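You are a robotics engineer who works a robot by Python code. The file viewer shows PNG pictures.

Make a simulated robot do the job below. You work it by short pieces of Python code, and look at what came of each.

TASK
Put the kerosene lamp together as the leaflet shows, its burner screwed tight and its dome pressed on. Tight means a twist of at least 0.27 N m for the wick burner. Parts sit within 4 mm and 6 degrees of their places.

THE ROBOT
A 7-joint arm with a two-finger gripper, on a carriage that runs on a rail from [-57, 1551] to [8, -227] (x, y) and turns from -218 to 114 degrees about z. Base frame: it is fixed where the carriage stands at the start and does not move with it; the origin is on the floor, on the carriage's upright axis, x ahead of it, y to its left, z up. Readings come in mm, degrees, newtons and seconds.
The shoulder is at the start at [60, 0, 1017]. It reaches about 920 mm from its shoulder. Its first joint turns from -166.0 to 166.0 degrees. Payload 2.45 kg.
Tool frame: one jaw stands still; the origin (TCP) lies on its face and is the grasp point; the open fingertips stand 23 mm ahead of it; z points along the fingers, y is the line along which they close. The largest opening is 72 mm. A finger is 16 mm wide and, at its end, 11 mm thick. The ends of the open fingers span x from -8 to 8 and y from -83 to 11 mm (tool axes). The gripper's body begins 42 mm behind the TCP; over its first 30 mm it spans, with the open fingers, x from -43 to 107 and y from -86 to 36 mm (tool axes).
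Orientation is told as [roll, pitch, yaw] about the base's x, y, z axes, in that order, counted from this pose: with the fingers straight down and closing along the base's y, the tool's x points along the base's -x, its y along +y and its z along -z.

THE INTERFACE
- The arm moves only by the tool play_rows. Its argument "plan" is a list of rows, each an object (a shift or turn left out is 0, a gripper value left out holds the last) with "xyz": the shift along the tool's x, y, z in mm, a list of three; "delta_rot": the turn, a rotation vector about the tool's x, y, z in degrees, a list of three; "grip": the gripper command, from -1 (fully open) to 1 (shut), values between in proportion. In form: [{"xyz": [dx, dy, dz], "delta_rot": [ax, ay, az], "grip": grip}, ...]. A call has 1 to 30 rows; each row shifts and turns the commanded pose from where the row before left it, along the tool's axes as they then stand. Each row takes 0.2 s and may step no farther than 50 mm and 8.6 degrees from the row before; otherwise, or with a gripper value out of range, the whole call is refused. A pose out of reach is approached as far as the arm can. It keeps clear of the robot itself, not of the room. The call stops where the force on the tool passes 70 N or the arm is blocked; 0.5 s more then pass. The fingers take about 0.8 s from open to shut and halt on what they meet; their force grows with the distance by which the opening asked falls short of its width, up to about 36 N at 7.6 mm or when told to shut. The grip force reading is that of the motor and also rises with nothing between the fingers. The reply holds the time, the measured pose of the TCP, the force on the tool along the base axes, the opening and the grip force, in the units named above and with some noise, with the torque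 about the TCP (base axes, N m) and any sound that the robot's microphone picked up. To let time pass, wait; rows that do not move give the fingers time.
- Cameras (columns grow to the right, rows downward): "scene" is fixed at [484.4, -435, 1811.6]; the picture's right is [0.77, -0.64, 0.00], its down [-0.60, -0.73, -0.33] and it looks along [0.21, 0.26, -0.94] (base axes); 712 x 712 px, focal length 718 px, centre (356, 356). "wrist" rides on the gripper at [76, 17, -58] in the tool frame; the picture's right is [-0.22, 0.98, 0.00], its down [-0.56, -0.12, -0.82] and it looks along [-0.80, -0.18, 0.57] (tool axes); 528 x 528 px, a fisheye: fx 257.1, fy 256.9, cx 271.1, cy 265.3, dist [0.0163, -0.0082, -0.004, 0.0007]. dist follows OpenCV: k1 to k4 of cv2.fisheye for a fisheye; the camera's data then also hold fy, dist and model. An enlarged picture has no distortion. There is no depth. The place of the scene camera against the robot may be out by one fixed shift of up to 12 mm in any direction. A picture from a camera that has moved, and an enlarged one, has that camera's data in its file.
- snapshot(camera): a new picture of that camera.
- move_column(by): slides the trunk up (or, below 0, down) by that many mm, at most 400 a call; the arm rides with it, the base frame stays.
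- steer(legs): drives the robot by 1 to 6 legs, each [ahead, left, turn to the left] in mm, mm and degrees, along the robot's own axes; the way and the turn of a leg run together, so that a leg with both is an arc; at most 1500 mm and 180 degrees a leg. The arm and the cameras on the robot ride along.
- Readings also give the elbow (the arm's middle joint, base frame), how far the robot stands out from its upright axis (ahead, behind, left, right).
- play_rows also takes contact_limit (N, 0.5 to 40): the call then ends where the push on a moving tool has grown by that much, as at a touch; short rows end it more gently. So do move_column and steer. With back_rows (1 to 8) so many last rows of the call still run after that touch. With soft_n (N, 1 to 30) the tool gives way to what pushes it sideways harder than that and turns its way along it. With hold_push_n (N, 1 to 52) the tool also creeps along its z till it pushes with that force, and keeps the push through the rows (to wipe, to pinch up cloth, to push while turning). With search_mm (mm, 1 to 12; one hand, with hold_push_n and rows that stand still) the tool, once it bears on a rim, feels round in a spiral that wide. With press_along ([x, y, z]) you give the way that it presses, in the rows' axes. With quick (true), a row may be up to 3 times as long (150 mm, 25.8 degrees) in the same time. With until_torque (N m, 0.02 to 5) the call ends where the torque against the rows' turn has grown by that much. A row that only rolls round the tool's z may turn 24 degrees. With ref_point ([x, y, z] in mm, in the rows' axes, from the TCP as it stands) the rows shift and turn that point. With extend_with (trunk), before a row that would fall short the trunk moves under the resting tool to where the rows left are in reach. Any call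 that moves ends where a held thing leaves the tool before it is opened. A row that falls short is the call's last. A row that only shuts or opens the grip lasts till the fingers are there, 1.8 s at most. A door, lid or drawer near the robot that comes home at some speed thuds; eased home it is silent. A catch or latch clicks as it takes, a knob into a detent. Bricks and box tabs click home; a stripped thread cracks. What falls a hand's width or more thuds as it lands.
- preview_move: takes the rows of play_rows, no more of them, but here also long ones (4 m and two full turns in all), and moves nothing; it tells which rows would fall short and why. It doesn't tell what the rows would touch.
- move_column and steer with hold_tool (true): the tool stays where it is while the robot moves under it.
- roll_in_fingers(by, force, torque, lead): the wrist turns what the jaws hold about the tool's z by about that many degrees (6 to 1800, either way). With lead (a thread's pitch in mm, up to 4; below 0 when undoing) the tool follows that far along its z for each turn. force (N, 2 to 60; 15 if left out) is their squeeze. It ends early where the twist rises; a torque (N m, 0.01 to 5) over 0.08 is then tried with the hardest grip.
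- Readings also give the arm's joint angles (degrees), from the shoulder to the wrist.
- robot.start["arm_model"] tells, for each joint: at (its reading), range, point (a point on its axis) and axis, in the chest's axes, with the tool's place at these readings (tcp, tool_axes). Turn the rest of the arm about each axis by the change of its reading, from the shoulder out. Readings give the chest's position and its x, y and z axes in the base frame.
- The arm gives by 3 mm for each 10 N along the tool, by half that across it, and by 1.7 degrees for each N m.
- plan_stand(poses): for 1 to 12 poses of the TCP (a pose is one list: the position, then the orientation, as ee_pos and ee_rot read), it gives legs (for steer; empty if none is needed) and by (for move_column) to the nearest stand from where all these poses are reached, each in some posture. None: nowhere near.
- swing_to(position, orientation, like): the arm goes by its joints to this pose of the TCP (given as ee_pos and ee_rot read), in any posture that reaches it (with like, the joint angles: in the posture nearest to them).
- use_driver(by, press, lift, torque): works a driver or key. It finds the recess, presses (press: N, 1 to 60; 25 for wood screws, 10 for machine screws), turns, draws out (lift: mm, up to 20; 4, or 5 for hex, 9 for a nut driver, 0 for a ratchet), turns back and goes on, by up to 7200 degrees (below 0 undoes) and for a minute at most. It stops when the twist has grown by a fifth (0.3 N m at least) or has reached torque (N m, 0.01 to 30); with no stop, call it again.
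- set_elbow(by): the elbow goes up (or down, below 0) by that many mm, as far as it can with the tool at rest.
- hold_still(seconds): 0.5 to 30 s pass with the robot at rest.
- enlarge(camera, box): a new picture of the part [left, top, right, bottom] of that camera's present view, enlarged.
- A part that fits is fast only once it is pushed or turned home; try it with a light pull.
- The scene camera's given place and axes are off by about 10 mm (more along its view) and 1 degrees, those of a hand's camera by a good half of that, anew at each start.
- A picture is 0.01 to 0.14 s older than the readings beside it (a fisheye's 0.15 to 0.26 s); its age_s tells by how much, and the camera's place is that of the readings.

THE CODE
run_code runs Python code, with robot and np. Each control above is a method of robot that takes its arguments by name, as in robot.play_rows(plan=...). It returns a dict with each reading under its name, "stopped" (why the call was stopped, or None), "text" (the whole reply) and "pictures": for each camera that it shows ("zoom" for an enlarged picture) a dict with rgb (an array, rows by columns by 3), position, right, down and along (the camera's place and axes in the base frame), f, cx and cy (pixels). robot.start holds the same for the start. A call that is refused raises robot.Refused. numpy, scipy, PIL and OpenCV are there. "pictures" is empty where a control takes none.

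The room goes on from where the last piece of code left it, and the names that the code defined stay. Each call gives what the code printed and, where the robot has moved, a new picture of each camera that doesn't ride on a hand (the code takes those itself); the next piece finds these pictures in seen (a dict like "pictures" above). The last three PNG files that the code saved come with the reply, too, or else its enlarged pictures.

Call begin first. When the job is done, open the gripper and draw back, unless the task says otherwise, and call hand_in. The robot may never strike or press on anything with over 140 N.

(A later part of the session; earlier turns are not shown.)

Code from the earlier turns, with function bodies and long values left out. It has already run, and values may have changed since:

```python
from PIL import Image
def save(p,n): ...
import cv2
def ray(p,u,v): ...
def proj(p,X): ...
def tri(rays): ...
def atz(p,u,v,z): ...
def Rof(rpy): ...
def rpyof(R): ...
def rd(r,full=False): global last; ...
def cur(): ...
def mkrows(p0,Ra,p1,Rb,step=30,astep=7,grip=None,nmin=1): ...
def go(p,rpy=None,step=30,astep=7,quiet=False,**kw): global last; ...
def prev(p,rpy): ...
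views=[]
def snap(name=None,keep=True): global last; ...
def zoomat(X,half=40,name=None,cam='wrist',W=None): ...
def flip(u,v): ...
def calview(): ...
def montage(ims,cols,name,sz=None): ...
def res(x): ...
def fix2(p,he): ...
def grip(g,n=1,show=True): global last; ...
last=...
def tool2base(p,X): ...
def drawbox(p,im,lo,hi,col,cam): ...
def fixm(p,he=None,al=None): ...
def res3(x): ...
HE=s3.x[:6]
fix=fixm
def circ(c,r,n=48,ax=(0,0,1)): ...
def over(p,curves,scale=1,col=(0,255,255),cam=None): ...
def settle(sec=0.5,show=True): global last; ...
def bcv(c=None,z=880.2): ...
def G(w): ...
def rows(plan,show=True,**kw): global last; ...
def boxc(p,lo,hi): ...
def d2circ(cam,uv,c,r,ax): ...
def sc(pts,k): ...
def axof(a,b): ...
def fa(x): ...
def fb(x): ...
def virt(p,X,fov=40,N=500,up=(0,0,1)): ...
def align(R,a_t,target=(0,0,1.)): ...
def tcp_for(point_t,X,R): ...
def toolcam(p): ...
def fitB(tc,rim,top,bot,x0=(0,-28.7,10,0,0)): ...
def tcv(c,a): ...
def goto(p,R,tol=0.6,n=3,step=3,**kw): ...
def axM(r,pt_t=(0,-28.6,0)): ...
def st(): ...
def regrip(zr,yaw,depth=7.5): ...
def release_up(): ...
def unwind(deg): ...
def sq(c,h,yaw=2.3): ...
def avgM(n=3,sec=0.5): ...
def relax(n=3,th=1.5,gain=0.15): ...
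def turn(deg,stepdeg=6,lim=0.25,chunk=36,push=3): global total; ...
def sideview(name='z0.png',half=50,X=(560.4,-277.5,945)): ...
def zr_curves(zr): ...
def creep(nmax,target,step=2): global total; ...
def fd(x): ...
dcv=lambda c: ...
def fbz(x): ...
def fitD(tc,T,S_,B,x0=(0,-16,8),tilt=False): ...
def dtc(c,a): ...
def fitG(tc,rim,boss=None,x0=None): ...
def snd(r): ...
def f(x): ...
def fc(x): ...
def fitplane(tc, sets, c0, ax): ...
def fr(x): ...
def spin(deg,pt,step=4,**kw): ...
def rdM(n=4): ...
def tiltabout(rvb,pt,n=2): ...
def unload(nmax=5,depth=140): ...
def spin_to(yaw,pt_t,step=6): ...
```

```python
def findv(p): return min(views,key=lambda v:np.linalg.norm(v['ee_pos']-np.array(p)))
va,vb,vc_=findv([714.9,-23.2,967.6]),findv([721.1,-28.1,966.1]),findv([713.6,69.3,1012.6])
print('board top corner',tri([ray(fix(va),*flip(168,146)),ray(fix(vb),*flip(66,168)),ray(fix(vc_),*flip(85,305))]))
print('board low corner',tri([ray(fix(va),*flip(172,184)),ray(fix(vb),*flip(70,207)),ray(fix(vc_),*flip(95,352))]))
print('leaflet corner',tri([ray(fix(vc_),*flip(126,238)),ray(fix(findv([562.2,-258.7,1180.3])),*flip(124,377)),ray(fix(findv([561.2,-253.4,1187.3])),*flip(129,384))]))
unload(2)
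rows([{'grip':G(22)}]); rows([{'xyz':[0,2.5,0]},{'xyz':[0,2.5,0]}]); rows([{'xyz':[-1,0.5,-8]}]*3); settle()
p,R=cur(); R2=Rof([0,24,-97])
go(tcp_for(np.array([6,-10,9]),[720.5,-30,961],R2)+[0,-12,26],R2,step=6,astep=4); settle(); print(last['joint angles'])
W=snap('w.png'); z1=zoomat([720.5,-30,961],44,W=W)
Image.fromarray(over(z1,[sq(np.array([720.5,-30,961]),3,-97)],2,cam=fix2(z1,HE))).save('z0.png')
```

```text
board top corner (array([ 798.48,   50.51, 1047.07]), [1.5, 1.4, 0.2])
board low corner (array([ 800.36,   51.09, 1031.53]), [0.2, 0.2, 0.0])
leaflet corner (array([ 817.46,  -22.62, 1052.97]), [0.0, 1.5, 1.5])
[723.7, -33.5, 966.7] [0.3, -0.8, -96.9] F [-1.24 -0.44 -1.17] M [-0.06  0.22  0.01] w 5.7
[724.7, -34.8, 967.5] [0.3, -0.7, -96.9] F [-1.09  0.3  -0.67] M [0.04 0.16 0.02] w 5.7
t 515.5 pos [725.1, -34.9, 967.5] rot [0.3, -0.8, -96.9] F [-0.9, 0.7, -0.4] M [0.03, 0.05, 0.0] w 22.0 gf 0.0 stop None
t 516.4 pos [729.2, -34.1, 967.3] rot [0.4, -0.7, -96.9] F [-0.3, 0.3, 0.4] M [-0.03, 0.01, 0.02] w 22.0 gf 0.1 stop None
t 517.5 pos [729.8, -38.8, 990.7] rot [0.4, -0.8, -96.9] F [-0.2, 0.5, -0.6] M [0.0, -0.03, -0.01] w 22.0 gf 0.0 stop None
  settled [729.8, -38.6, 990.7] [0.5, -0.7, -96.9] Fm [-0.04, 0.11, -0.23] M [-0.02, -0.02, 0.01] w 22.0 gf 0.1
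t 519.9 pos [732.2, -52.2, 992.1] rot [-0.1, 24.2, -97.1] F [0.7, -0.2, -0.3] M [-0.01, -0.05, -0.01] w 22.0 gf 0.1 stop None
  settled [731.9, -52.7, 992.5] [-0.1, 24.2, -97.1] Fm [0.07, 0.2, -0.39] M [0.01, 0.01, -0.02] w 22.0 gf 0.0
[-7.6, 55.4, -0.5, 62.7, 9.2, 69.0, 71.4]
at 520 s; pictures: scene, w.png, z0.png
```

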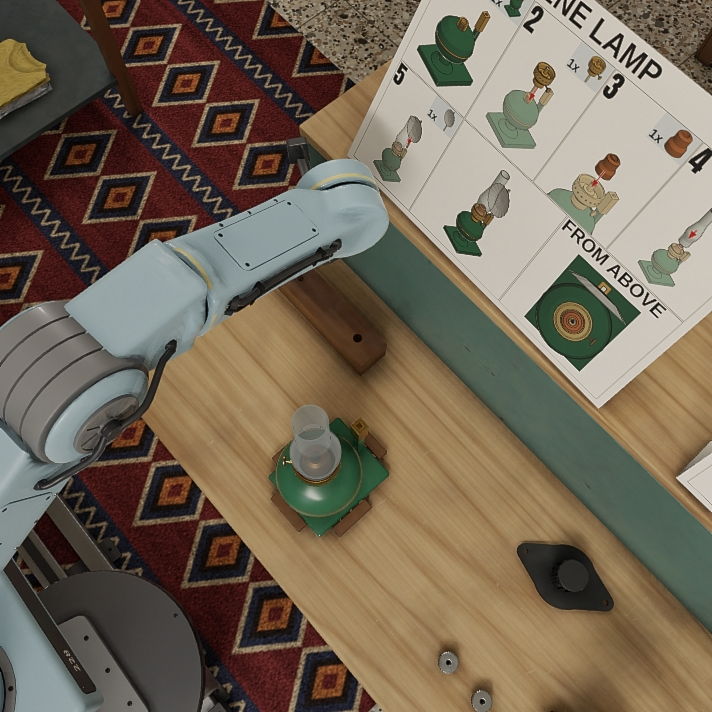

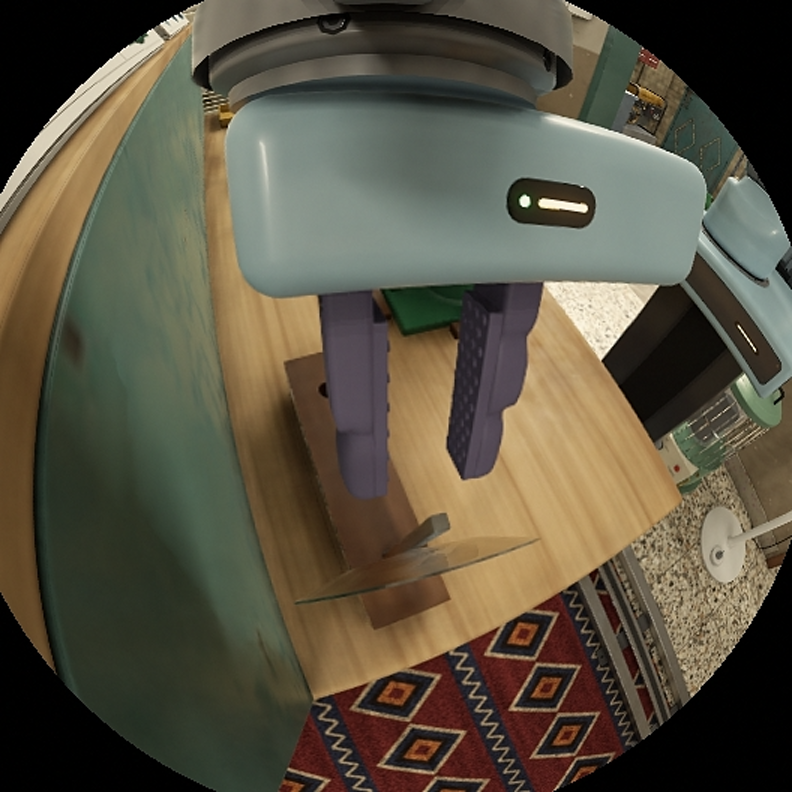

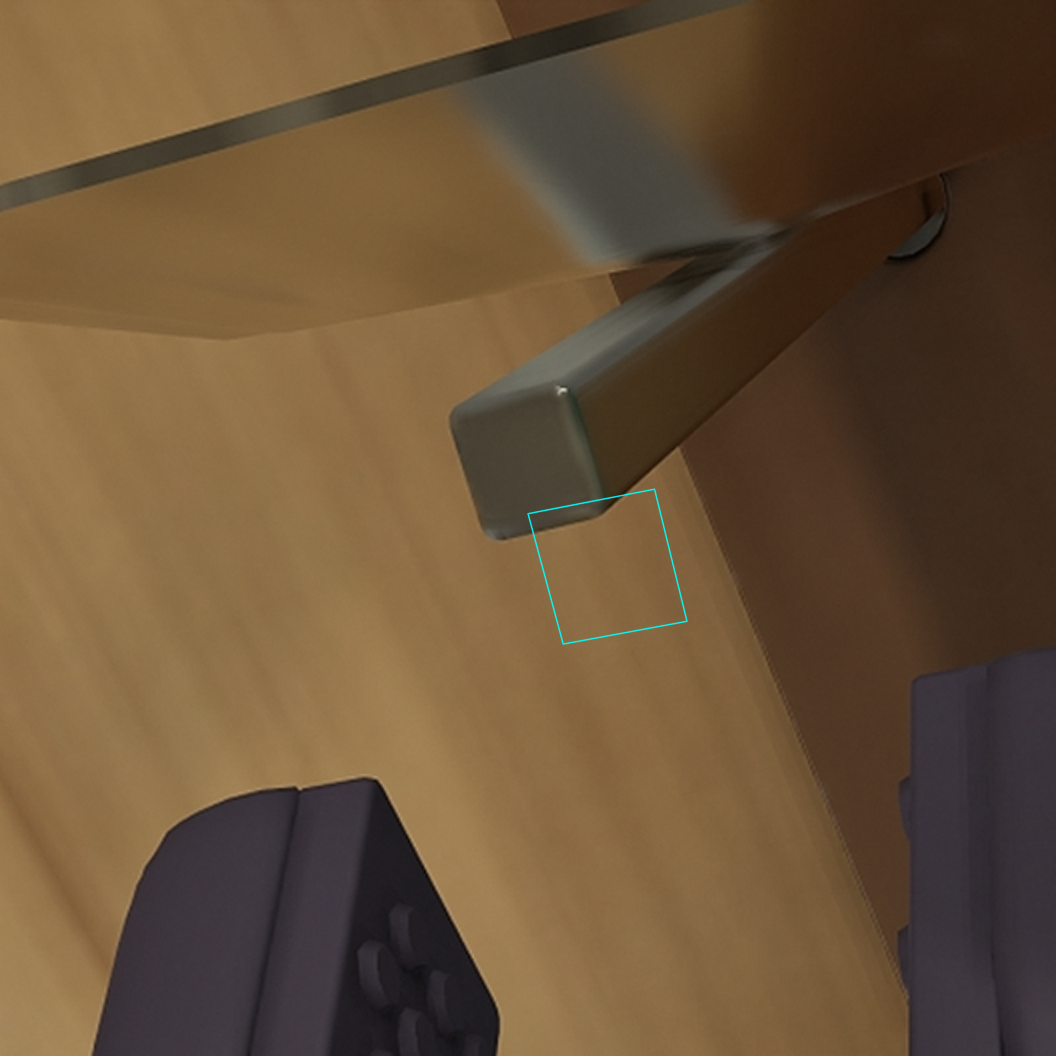

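```python
c=fix2(z1,HE); Rt2=atz(c,*sc((530,461),2),961); Hh=atz(c,*sc((912,208),2),841.5); print(Rt2,Hh)
rod=(Rt2-Hh)/np.linalg.norm(Rt2-Hh)
R2l=align(np.eye(3),np.array([0,0,1.]),rod)@R2; print(rpyof(R2l))
go(tcp_for(np.array([6,-10,9]),Rt2,R2l)+rod*22,R2l,step=4)
go(tcp_for(np.array([6,-9,9]),Rt2,R2l),R2l,step=3,contact_limit=2); settle()
W=snap('w.png'); z1=zoomat(tool2base(W,[6,-9,12]),44,W=W)
Image.fromarray(over(z1,[sq(Rt2,3,-97)],2,cam=fix2(z1,HE))).save('z0.png'); p,R=cur(); print(R.T@(Rt2-p))
```

```text
[718.89 -24.58 961.  ] [722.49 -30.6  841.5 ]
[  2.21  21.33 -96.15]
t 522.0 pos [726.4, -32.0, 990.3] rot [2.3, 21.1, -96.2] F [-1.1, 0.1, -0.2] M [0.02, -0.02, 0.01] w 22.0 gf 0.1 stop None
t 523.9 pos [724.6, -35.8, 967.4] rot [2.2, 21.1, -96.3] F [0.2, -0.1, -1.3] M [-0.01, 0.03, 0.01] w 22.0 gf 0.0 stop None
  settled [724.5, -35.5, 967.6] [2.2, 21.1, -96.3] Fm [0.08, -0.08, -0.07] M [0.02, 0.01, 0.05] w 22.0 gf 0.1
[ 7.18 -7.15  9.58]
at 524 s; pictures: scene, w.png, z0.png
```

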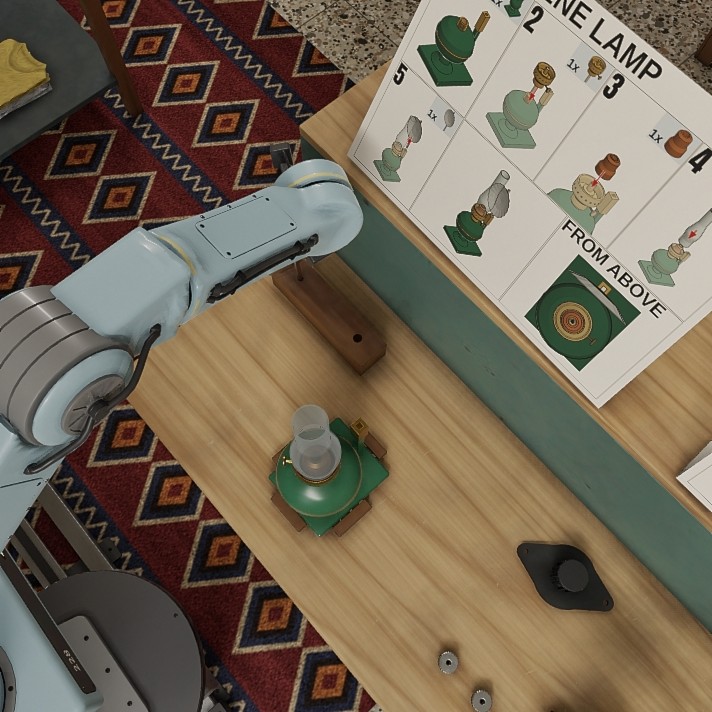

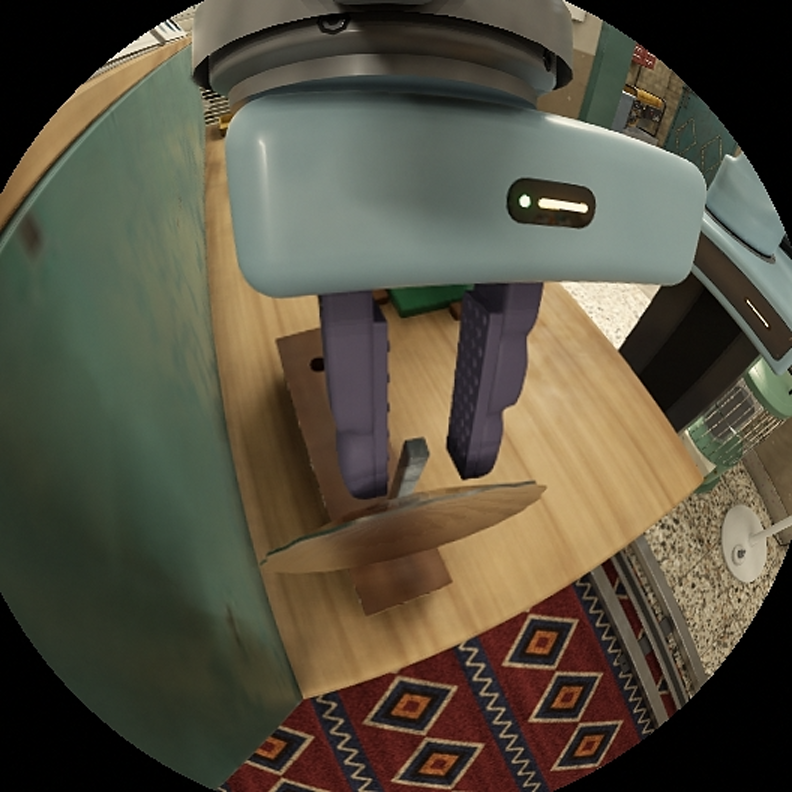

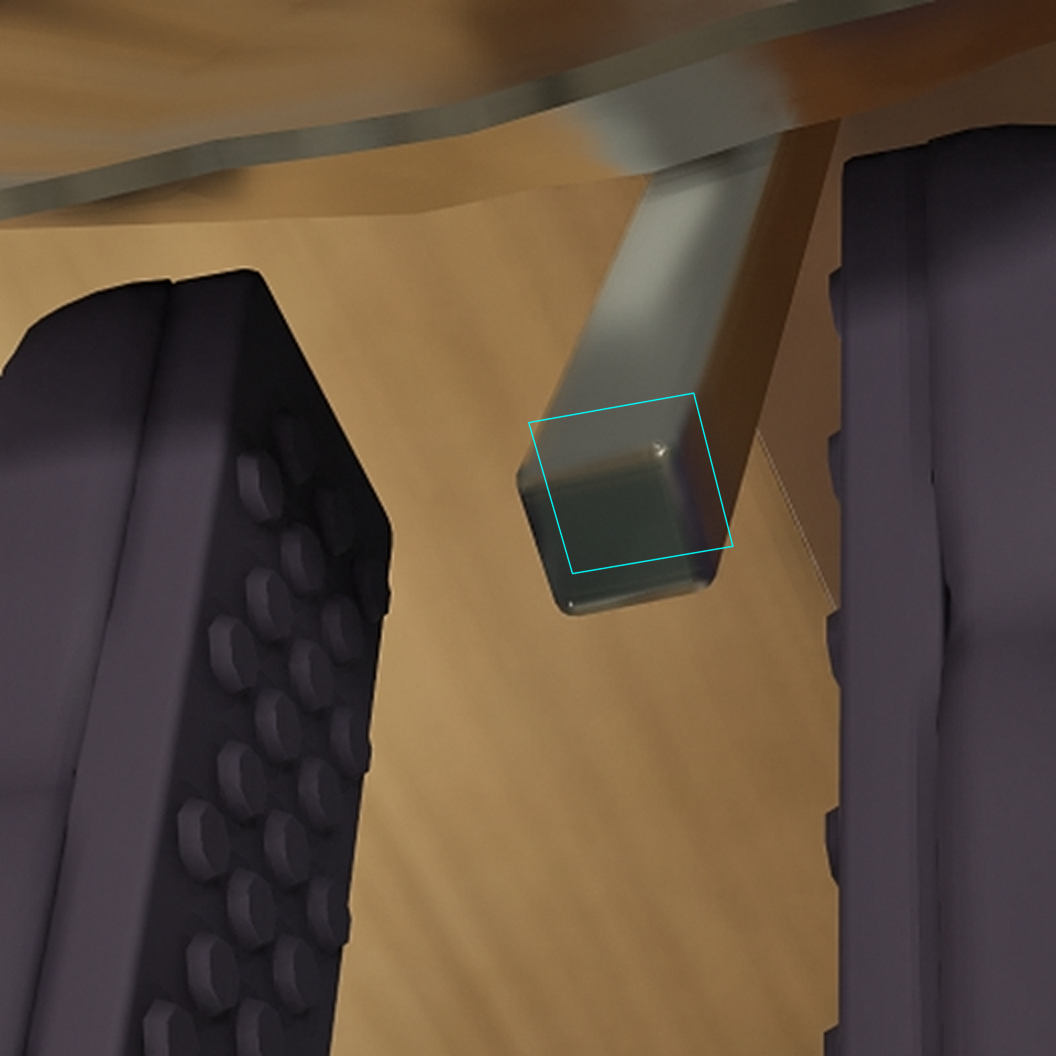

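```python
rows([{'xyz':[0,-2.3,0]},{'xyz':[0,-2.3,0]}]); rows([{'grip':G(12)}],show=False); rows([{'grip':1}]); settle()
p,R=cur(); rt_t=np.array([5.7,-3,8.9]); rod_t=R.T@rod
hole_t=rt_t-rod_t*119.7
rv=np.degrees(np.cross(rod,[0,0,1.]))
tiltabout(rv,p+R@hole_t,4); F,M=rdM(3); p,R=cur(); print(p+R@rt_t,p+R@hole_t,R@rod_t)
def unload(nmax=5):
    for i in range(nmax):
        F,M=rdM(3); p,R=cur(); c_t=hole_t-rod_t*15; c=p+R@c_t
        Mc=M-np.cross((c-p)/1000,F); Mc[2]=0; F[2]=0
        if np.linalg.norm(Mc)<0.06 and np.linalg.norm(F)<0.8: break
        rv=Mc*2.0; nr=np.linalg.norm(rv); rv=rv*min(1,0.5/max(nr,1e-6))
        rows([{'delta_rot':[float(x) for x in R.T@rv],'xyz':[float(x) for x in R.T@F*0.25]}],ref_point=[float(x) for x in c_t],show=False)
unload(3)
prev(p,Rof([0,24,-177]))
spin_to(-130,[float(x) for x in rt_t]); print(last['joint angles'],last['elbow']); W=snap('w.png')
```

```text
t 525.2 pos [720.4, -33.8, 967.7] rot [2.2, 21.1, -96.2] F [-0.7, -0.7, -0.5] M [0.0, -0.01, 0.02] w 22.0 gf 0.2 stop None
t 526.5 pos [719.9, -33.9, 967.7] rot [2.3, 21.6, -96.1] F [-0.8, 0.8, -0.7] M [-0.02, 0.13, 0.03] w 6.5 gf 35.1 stop None
  settled [719.9, -33.9, 967.7] [2.3, 21.6, -96.1] Fm [-1.05, -0.14, -0.04] M [0.02, 0.11, 0.0] w 6.5 gf 35.3
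[722.4, -41.7, 967.5] [0.4, 24.1, -96.9] F [0.22 0.26 2.49] M [ 0.05 -0.07  0.01] w 5.8
[720.55 -32.57 961.68] [721.1  -33.   841.99] [-0.  0.  1.]
[722.4, -41.7, 967.5] [0.4, 24.0, -97.0] F [0.26 0.29 2.39] M [ 0.05 -0.06  0.01] w 5.8
every row is in reach
[722.2, -41.8, 967.5] [0.1, 24.3, -102.8] F [0.   0.17 0.14] M [-0.01  0.02  0.  ] w 5.8
[721.7, -40.8, 967.7] [-0.1, 24.3, -108.9] F [-0.41  0.52 -0.03] M [-0.01  0.03  0.02] w 5.8
[720.6, -41.0, 967.5] [-0.1, 24.1, -115.0] F [-0.05  0.07 -0.11] M [0.   0.04 0.  ] w 5.8
[719.3, -40.7, 967.4] [-0.1, 23.9, -121.1] F [-0.89 -0.12  2.34] M [-0.16  0.14  0.01] w 5.8
[718.5, -39.8, 968.0] [-0.1, 23.9, -126.7] F [-0.9  -0.31  2.28] M [-0.12  0.07  0.03] w 5.8
[717.7, -39.3, 967.9] [0.0, 24.1, -130.2] F [0.39 0.67 3.05] M [ 0.    0.   -0.02] w 5.8
[-15.9, 50.8, -8.9, 78.6, 25.8, 43.3, 103.3] [393.8, -124.6, 1305.6]
at 539 s; pictures: scene, w.png
```

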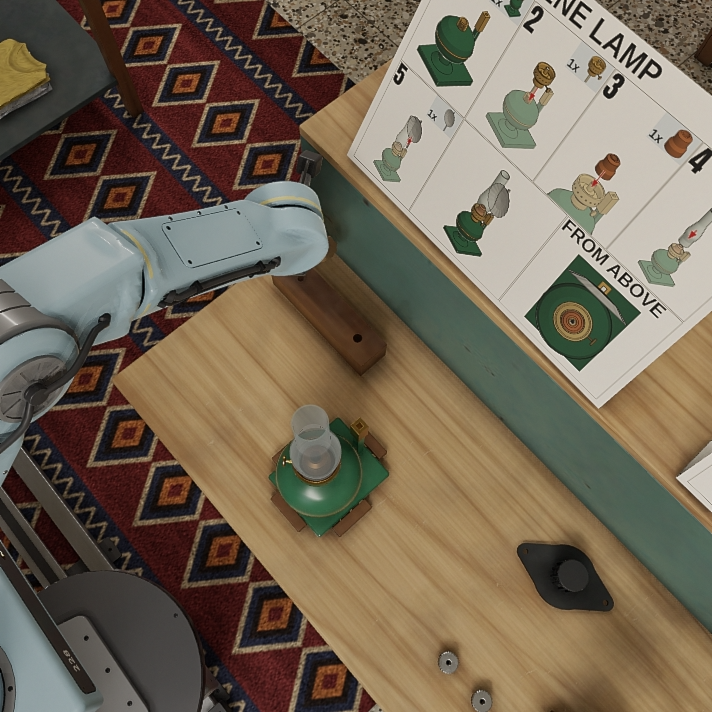

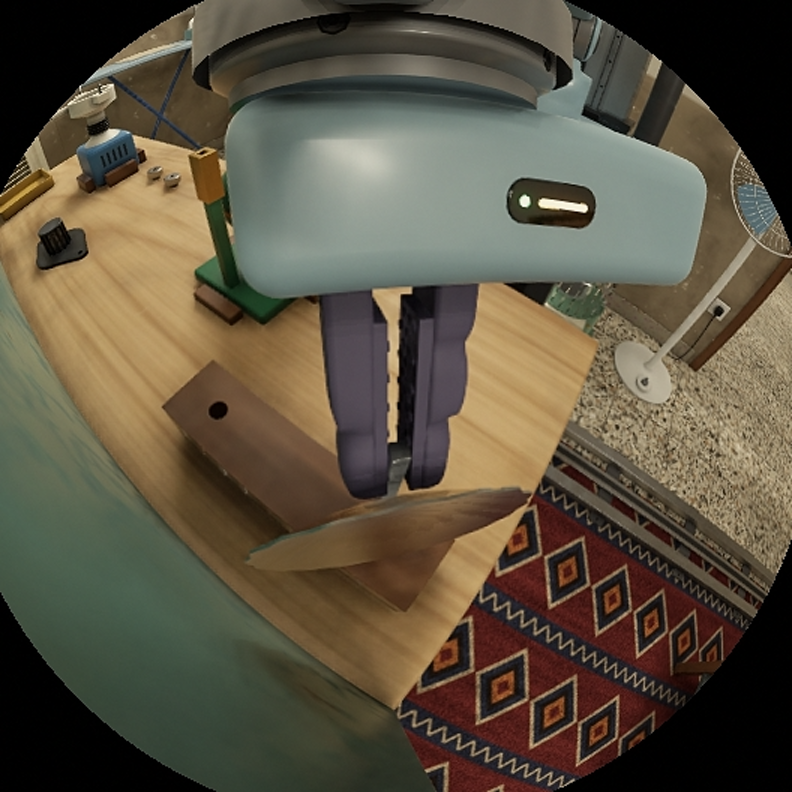

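```python
spin_to(-177,[float(x) for x in rt_t]); print(last['joint angles'],last['elbow']); W=snap('w.png'); p,R=cur(); print(p+R@rt_t)
```

```text
[716.6, -39.5, 967.3] [0.0, 24.1, -136.2] F [-1.22  1.23  3.95] M [-0.15  0.18  0.03] w 5.8
[715.5, -38.9, 967.2] [0.0, 24.1, -142.2] F [0.9  1.49 2.56] M [ 0.02 -0.01  0.01] w 5.8
[715.0, -38.6, 967.2] [-0.2, 24.2, -148.4] F [-0.23  0.91  3.27] M [ 0.02 -0.01 -0.04] w 5.8
[714.6, -37.5, 967.8] [-0.2, 24.1, -154.4] F [-0.07  0.06  3.16] M [ 0.04  0.   -0.02] w 5.8
[713.8, -36.7, 968.2] [0.1, 24.4, -159.9] F [ 0.67 -0.95  2.73] M [-0.1  -0.08 -0.04] w 5.8
[712.2, -34.6, 967.8] [0.1, 24.2, -165.9] F [-0.02  0.37  2.79] M [0.  0.1 0. ] w 5.8
[712.1, -34.0, 967.8] [0.1, 24.2, -172.0] F [-0.72  0.27  2.52] M [ 0.01  0.09 -0.01] w 5.8
[712.3, -32.4, 968.8] [-0.1, 24.2, -177.1] F [0.18 0.39 0.14] M [ 0.01  0.03 -0.01] w 5.8
[-37.7, 53.7, -36.5, 83.5, 35.6, 36.4, 152.6] [351.5, -19.2, 1293.6]
[720.98 -28.94 963.02]
at 549 s; pictures: scene, w.png
```

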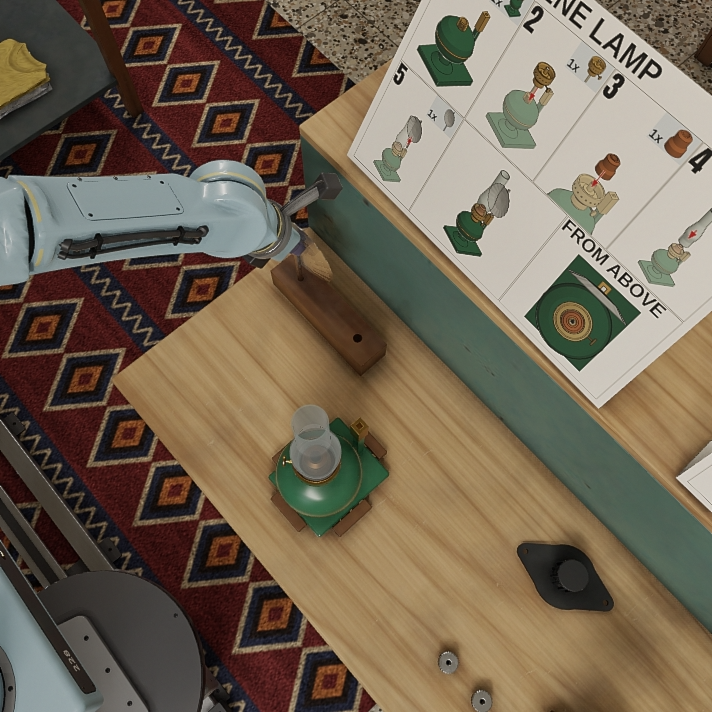

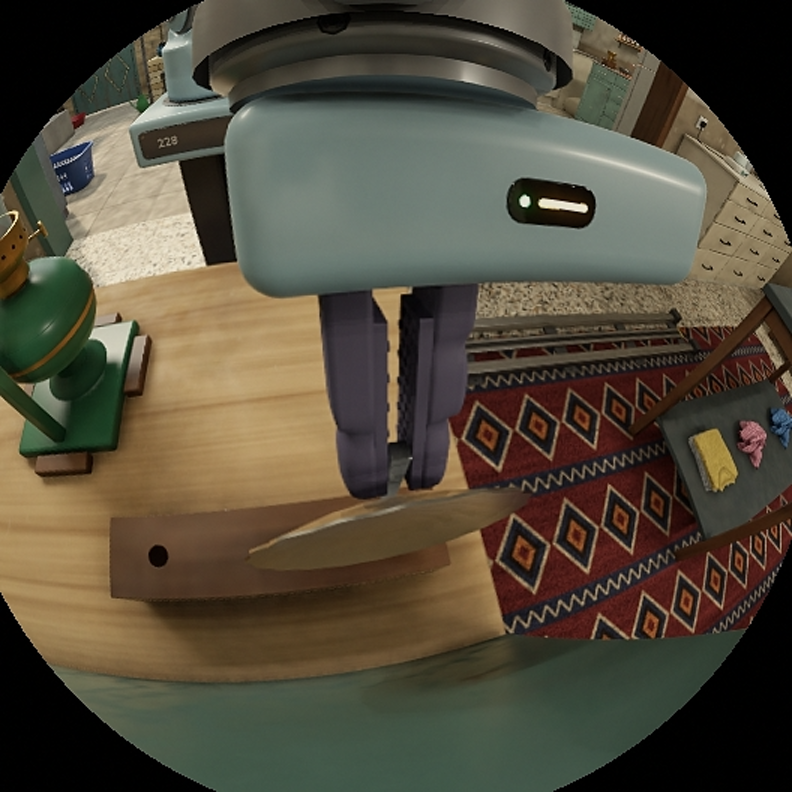

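```python
rows([{'grip':G(22)}]); rows([{'xyz':[0,2.5,0]},{'xyz':[0,2.5,0]}],show=False); rows([{'xyz':[0,0.5,-8]}]*4); 
go([660,-35,1040],[0,10,-170],step=15)
go([660,-30,1040],[0,0,-90],step=15); go([680,-20,1030],[0,-9,3],step=15)
Rg=np.array([727,-29.5,961.]); R3=Rof([0,-9,3])
go(tcp_for(np.array([-3,-11,42]),Rg,R3),R3,step=10); settle(); print(last['joint angles'])
W=snap('w.png'); z1=zoomat(Rg-[0,0,45],80,W=W)
Image.fromarray(over(z1,[sq(Rg,3,3),circ([721.5,-30,841.5],4.8)],2,cam=fix2(z1,HE))).save('z0.png')
```

```text
t 549.6 pos [712.3, -32.5, 968.8] rot [-0.2, 24.2, -177.1] F [0.1, 0.3, -0.9] M [0.01, -0.03, 0.01] w 22.0 gf 0.0 stop None
t 551.6 pos [698.1, -39.4, 996.7] rot [-0.2, 24.2, -177.0] F [0.3, -0.3, 0.0] M [0.0, 0.04, 0.0] w 22.0 gf 0.1 stop None
t 553.0 pos [659.6, -37.9, 1040.4] rot [0.2, 10.0, -170.5] F [0.0, -0.6, -0.2] M [0.04, -0.02, -0.01] w 22.0 gf 0.0 stop None
t 555.9 pos [661.5, -29.8, 1038.6] rot [0.0, 0.1, -89.4] F [-0.7, -0.7, -0.1] M [0.0, -0.01, 0.01] w 22.0 gf 0.1 stop None
t 559.2 pos [678.5, -19.7, 1031.2] rot [-0.2, -8.8, 2.7] F [-0.9, 0.7, -0.6] M [0.02, 0.01, 0.0] w 22.0 gf 0.0 stop None
t 560.6 pos [718.8, -20.2, 1000.7] rot [0.0, -8.9, 2.9] F [-0.3, 0.1, -0.1] M [0.02, -0.03, 0.0] w 22.0 gf 0.1 stop None
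  settled [718.7, -20.0, 1000.6] [0.0, -8.9, 2.9] Fm [-0.06, 0.61, -0.4] M [-0.01, 0.0, 0.04] w 22.0 gf 0.1
[-14.5, 52.6, 5.0, 64.8, -24.9, 63.5, 1.4]
at 561 s; pictures: scene, w.png, z0.png
```

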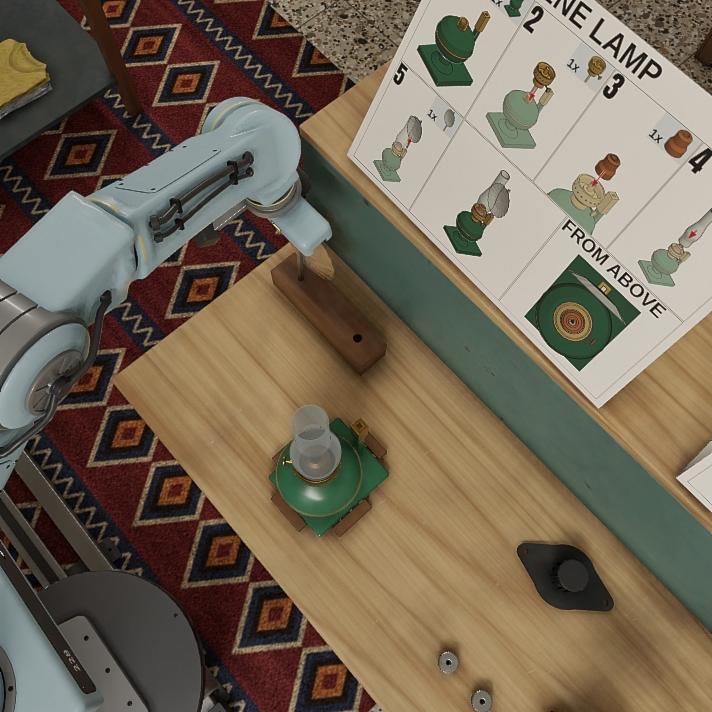

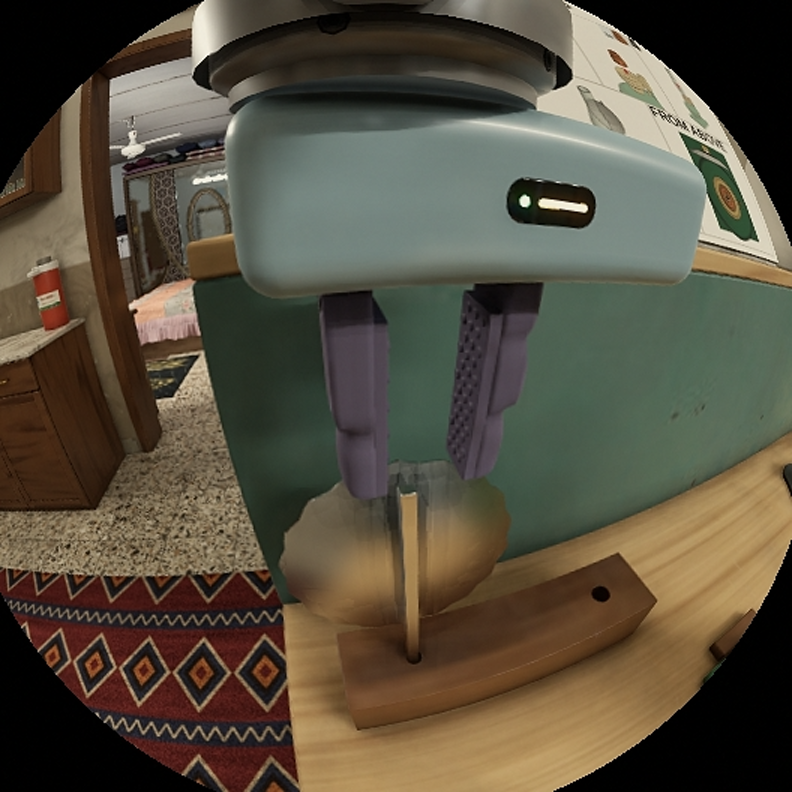

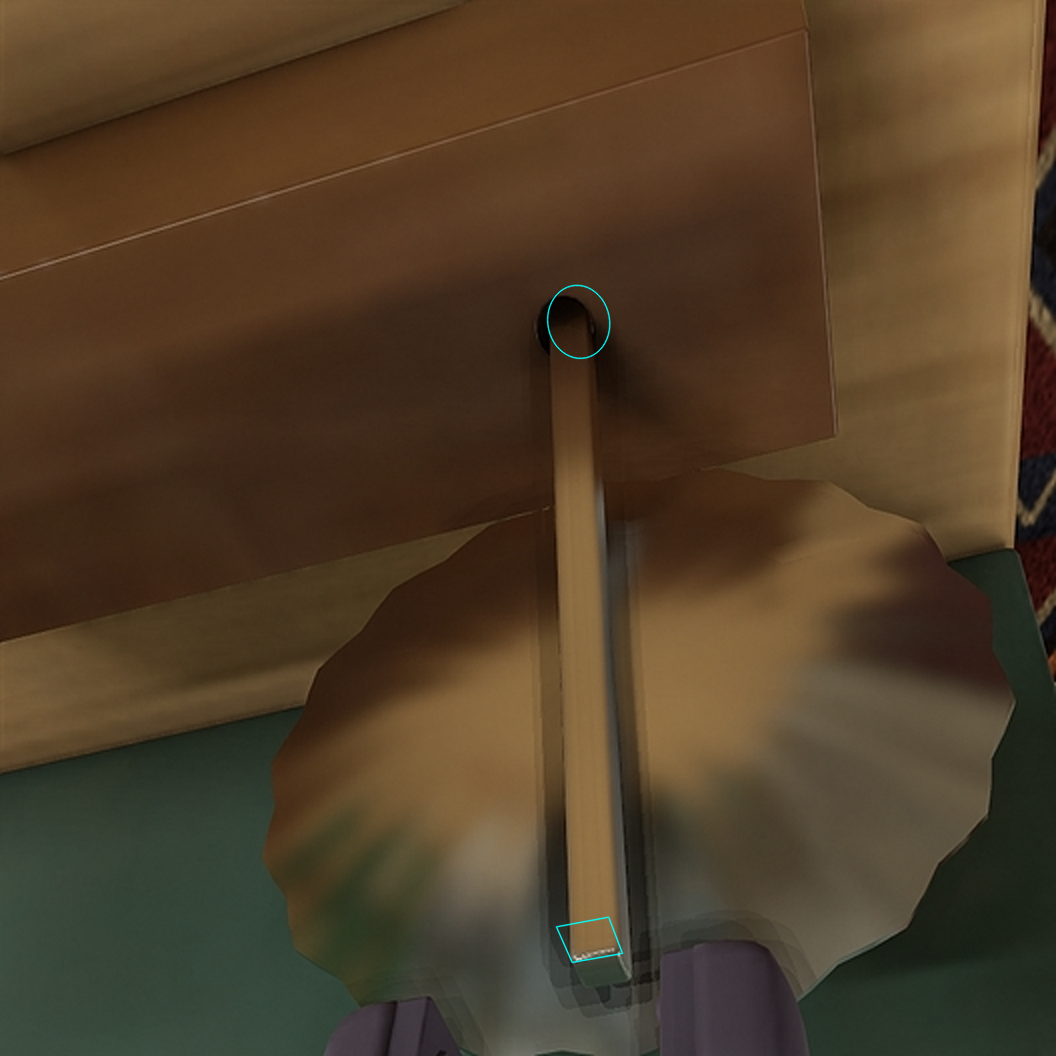

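```python
c=fix2(z1,HE); Rt3=atz(c,*sc((601,969),2),961); Hh=atz(c,*sc((566,330),2),841.5); Hrod=atz(c,*sc((574,341),2),841.5); print(Rt3,Hh,Hrod)
rod=(Rt3-Hrod)/np.linalg.norm(Rt3-Hrod); print(np.degrees(rod[:2]))
R3l=align(np.eye(3),np.array([0,0,1.]),rod)@Rof([0,-8,3]); print(rpyof(R3l))
go(tcp_for(np.array([-6,-10,6.5]),Rt3,R3l)+rod*24,R3l,step=4)
go(tcp_for(np.array([-6,-9,6.5]),Rt3,R3l),R3l,step=3,contact_limit=2); settle()
W=snap('w.png'); z1=zoomat(tool2base(W,[-5,-9,15]),44,W=W)
Image.fromarray(over(z1,[sq(Rt3,3,3)],2,cam=fix2(z1,HE))).save('z0.png'); p,R=cur(); print(R.T@(Rt3-p))
```

```text
[732.01 -29.3  961.  ] [722.15 -32.12 841.5 ] [723.81 -31.25 841.5 ]
[3.92 0.93]
[-0.73 -4.03  3.08]
t 562.4 pos [726.2, -17.0, 990.7] rot [-0.7, -4.4, 3.4] F [-0.5, 0.5, 0.4] M [0.02, 0.0, 0.0] w 22.0 gf 0.0 stop None
t 564.6 pos [726.8, -21.5, 968.6] rot [-0.5, -4.0, 3.1] F [-0.7, -0.4, 0.0] M [0.0, -0.01, -0.04] w 22.0 gf 0.1 stop None
  settled [726.8, -21.5, 968.7] [-0.5, -4.0, 3.1] Fm [0.1, 0.05, 0.34] M [0.02, 0.0, -0.04] w 22.0 gf 0.1
[-4.23 -8.    8.08]
at 565 s; pictures: scene, w.png, z0.png
```

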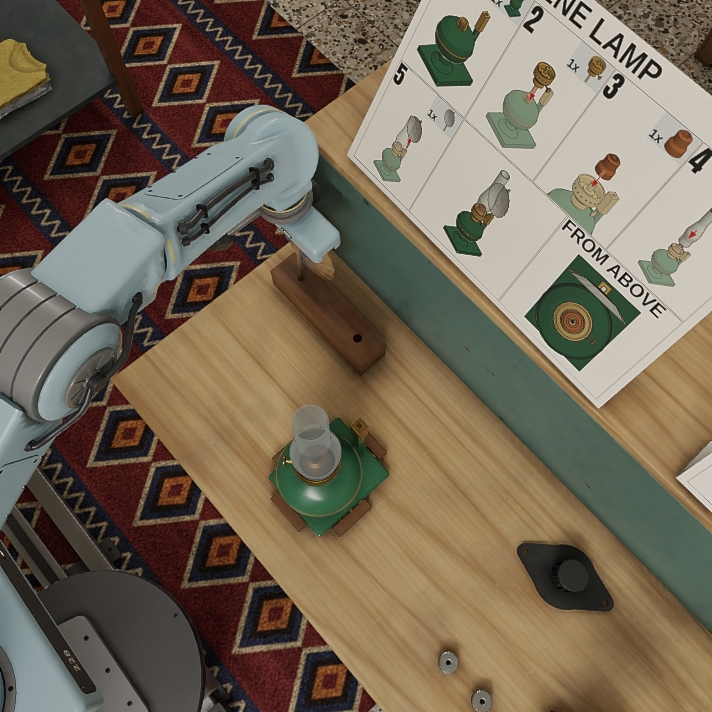

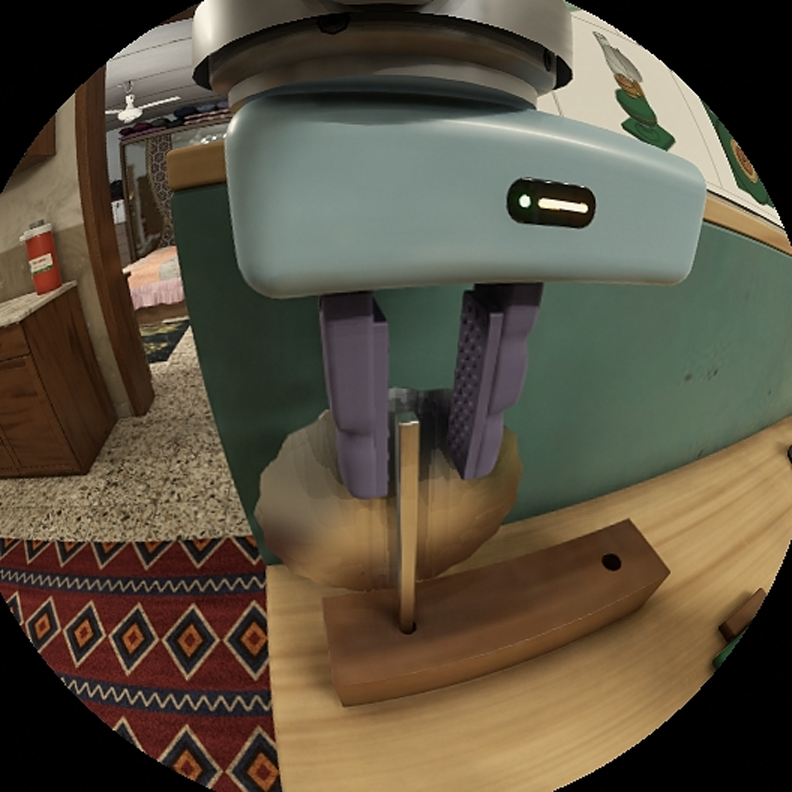

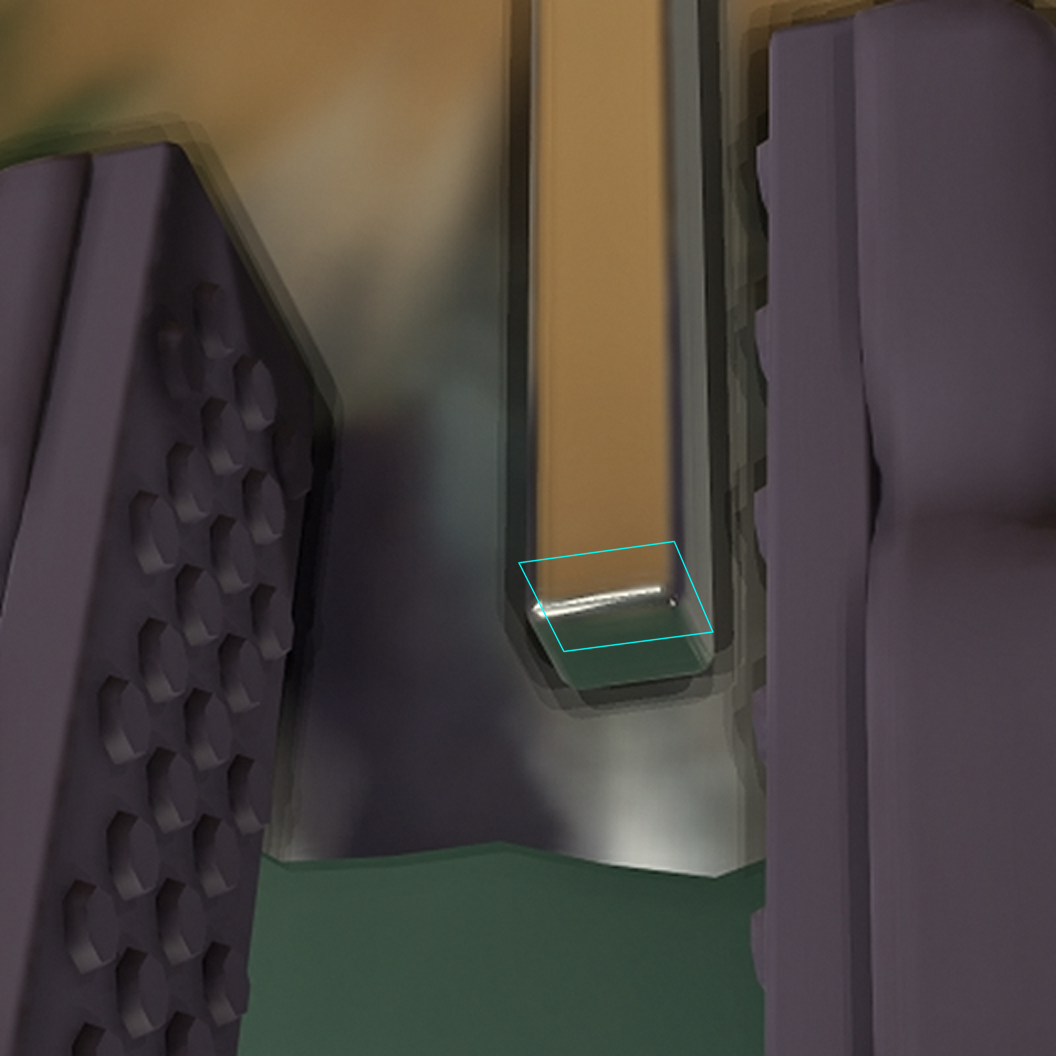

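```python
rows([{'xyz':[-0.3,-2.4,0.3]},{'xyz':[-0.3,-2.4,0.3]}]); rows([{'grip':G(12)}],show=False); rows([{'grip':1}]); settle(1)
p,R=cur(); rt_t=np.array([-5,-3,6.5]); rod_t=R.T@rod; hole_t=rt_t-rod_t*119.7
tiltabout(np.degrees(np.cross(rod,[0,0,1.])),p+R@hole_t,4); unload(3)
for dz in (4,10,14,22):
    p,R=cur(); rows([{'xyz':[float(x) for x in R.T@np.array([0,0,dz/4])]}]*4,show=False); F,M=rdM(1)
    if last['gripper_force']<25 or np.linalg.norm(F)>5: print('STOP'); break
W=snap('w.png'); z1=zoomat(tool2base(W,[-5,-3,100]),80,W=W)
Image.fromarray(cv2.resize(z1['rgb'],None,fx=2,fy=2,interpolation=cv2.INTER_CUBIC)).save('z0.png')
```

```text
t 565.9 pos [727.2, -25.2, 967.7] rot [-0.5, -3.9, 3.1] F [-2.0, 0.6, 0.7] M [0.02, 0.03, 0.04] w 22.0 gf 0.2 stop None
t 567.2 pos [727.5, -25.5, 967.7] rot [-0.7, -3.6, 2.9] F [-4.2, -0.4, 1.6] M [0.0, 0.07, -0.07] w 6.1 gf 35.2 stop None
  settled [727.4, -25.3, 967.7] [-0.7, -3.6, 2.9] Fm [-3.31, -0.23, 1.05] M [0.04, 0.05, -0.03] w 6.1 gf 35.0
[717.2, -27.8, 966.1] [0.1, -7.6, 2.9] F [-0.57 -0.74  2.71] M [-0.11  0.07 -0.  ] w 6.1
[717.1, -28.0, 966.1] [0.1, -7.7, 3.0] F [-0.24 -0.4   0.11] M [-0.05  0.02  0.01] w 6.1
[718.2, -29.7, 971.3] [0.2, -7.7, 3.0] F [-0.11  0.28 -0.96] M [0.01 0.05 0.04] w 6.1
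[717.8, -28.8, 982.2] [0.2, -7.7, 2.8] F [-0.53 -0.01 -0.39] M [0.01 0.07 0.  ] w 6.1
[716.3, -26.9, 996.0] [-0.2, -7.9, 2.9] F [-0.15  0.03 -1.05] M [-0.02 -0.02  0.01] w 6.1
[717.8, -26.9, 1019.4] [-0.2, -7.9, 2.9] F [ 0.09  0.54 -1.09] M [-0.01 -0.02  0.01] w 6.1
at 580 s; pictures: scene, w.png, z0.png
```

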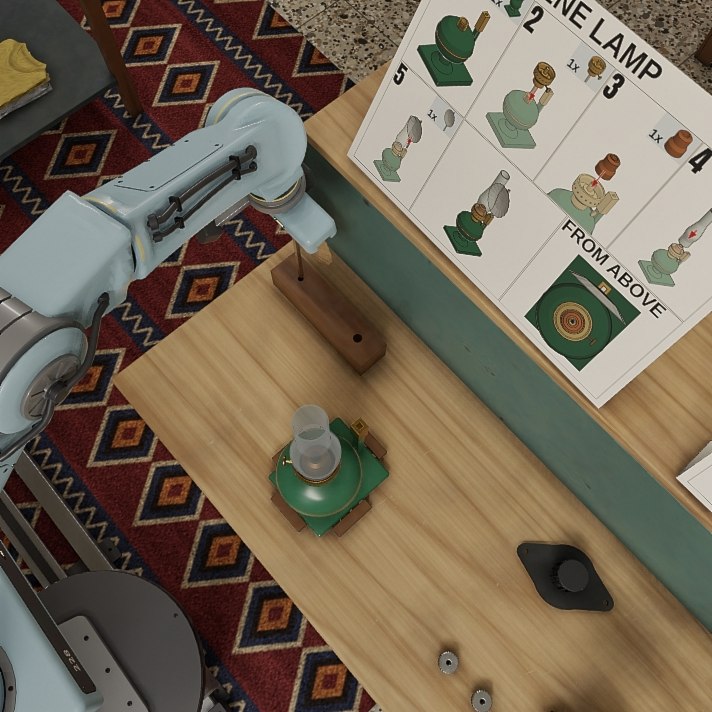

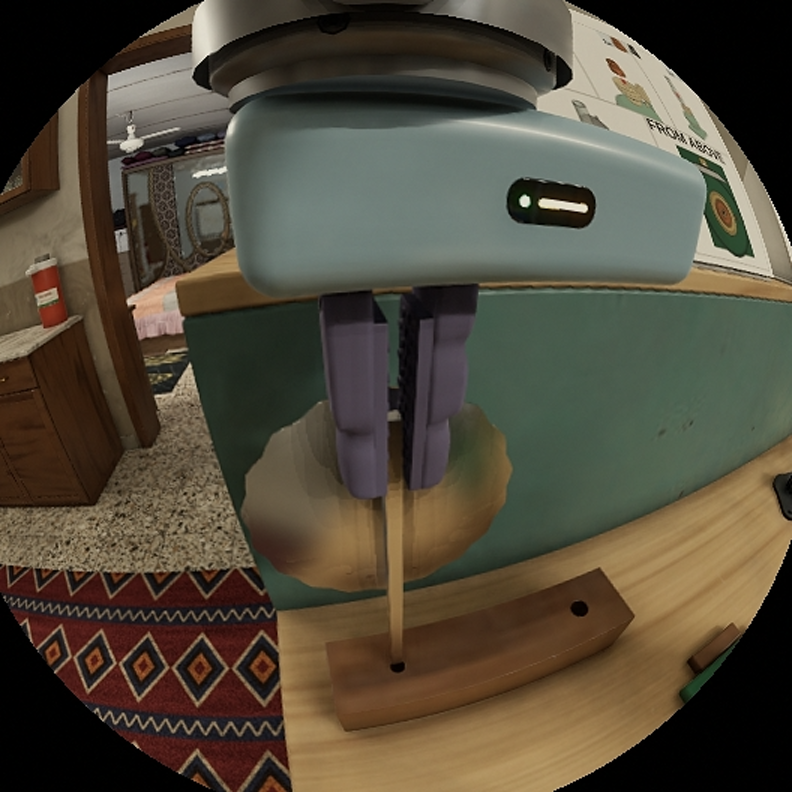

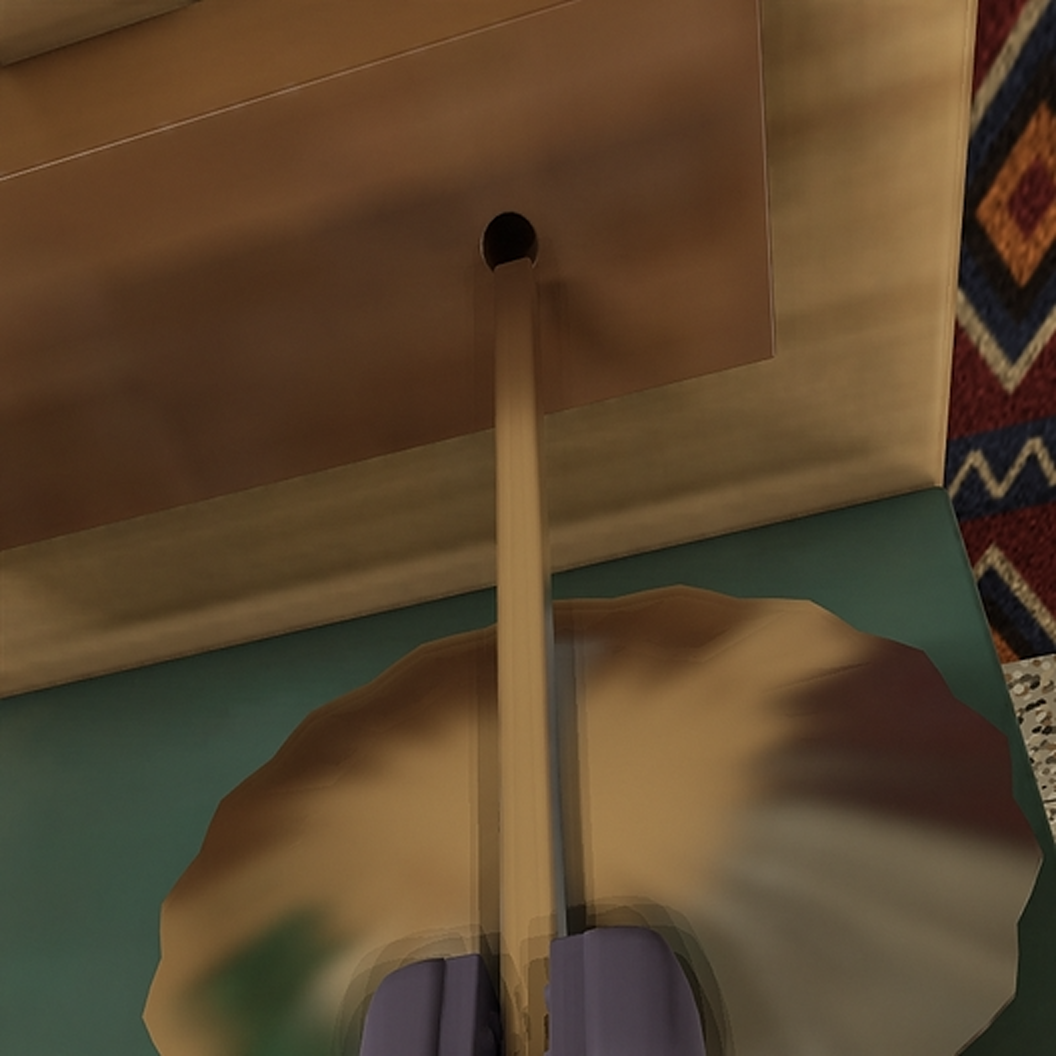

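```python
tc=toolcam(z1); o,d=ray(tc,*sc((513,260),2))
side_t=np.cross([0,1,0],rod_t); side_t*=np.sign(side_t[0]); side_t/=np.linalg.norm(side_t)
X,e=tri([(o,d),(rt_t+3*side_t,rod_t)]); print('near edge',X,e,'length',(rt_t-X)@rod_t,'rod_t',rod_t)
tipray=(o,d); tip_t=X-3*side_t; print(tip_t)
go([660,-50,1090],[0,-8,3],step=15)
go([655,-60,1130],[0,-8,-87],step=15,astep=5); go([655,-70,1130],[0,-8,-177.7],step=15,astep=5); settle(); print(last['joint angles'],last['elbow'])
R4=align(Rof([0,-8,-177.7]),rod_t); print(rpyof(R4))
prev(tcp_for(tip_t,[640,-275,965],R4),R4)
W=snap('w.png')
```

```text
near edge [ 19.96  -3.33 171.23] [0.2, 0.2] length 166.58197491545485 rod_t [-0.13  0.   -0.99]
[ 16.99  -3.33 171.62]
t 581.3 pos [660.6, -51.4, 1087.0] rot [-0.2, -7.9, 2.9] F [0.1, 0.3, -0.2] M [0.04, 0.04, 0.0] w 6.1 gf 35.3 stop None
t 585.3 pos [654.3, -61.2, 1129.2] rot [0.2, -7.7, -87.1] F [0.0, 0.1, -1.0] M [0.0, -0.05, -0.02] w 6.1 gf 34.9 stop None
t 589.4 pos [656.2, -70.3, 1130.5] rot [-0.1, -7.9, -177.6] F [-0.1, -0.5, -1.4] M [-0.04, 0.01, 0.0] w 6.1 gf 35.5 stop None
  settled [656.1, -70.2, 1130.7] [-0.1, -7.9, -177.5] Fm [-0.35, 0.05, -1.07] M [0.01, -0.03, 0.01] w 6.1 gf 35.1
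[-30.2, 47.4, -38.3, 60.1, -7.3, 107.4, 140.7] [354.7, -70.4, 1331.2]
[   0.04   -7.57 -177.71]
every row is in reach
at 590 s; pictures: scene, w.png
```

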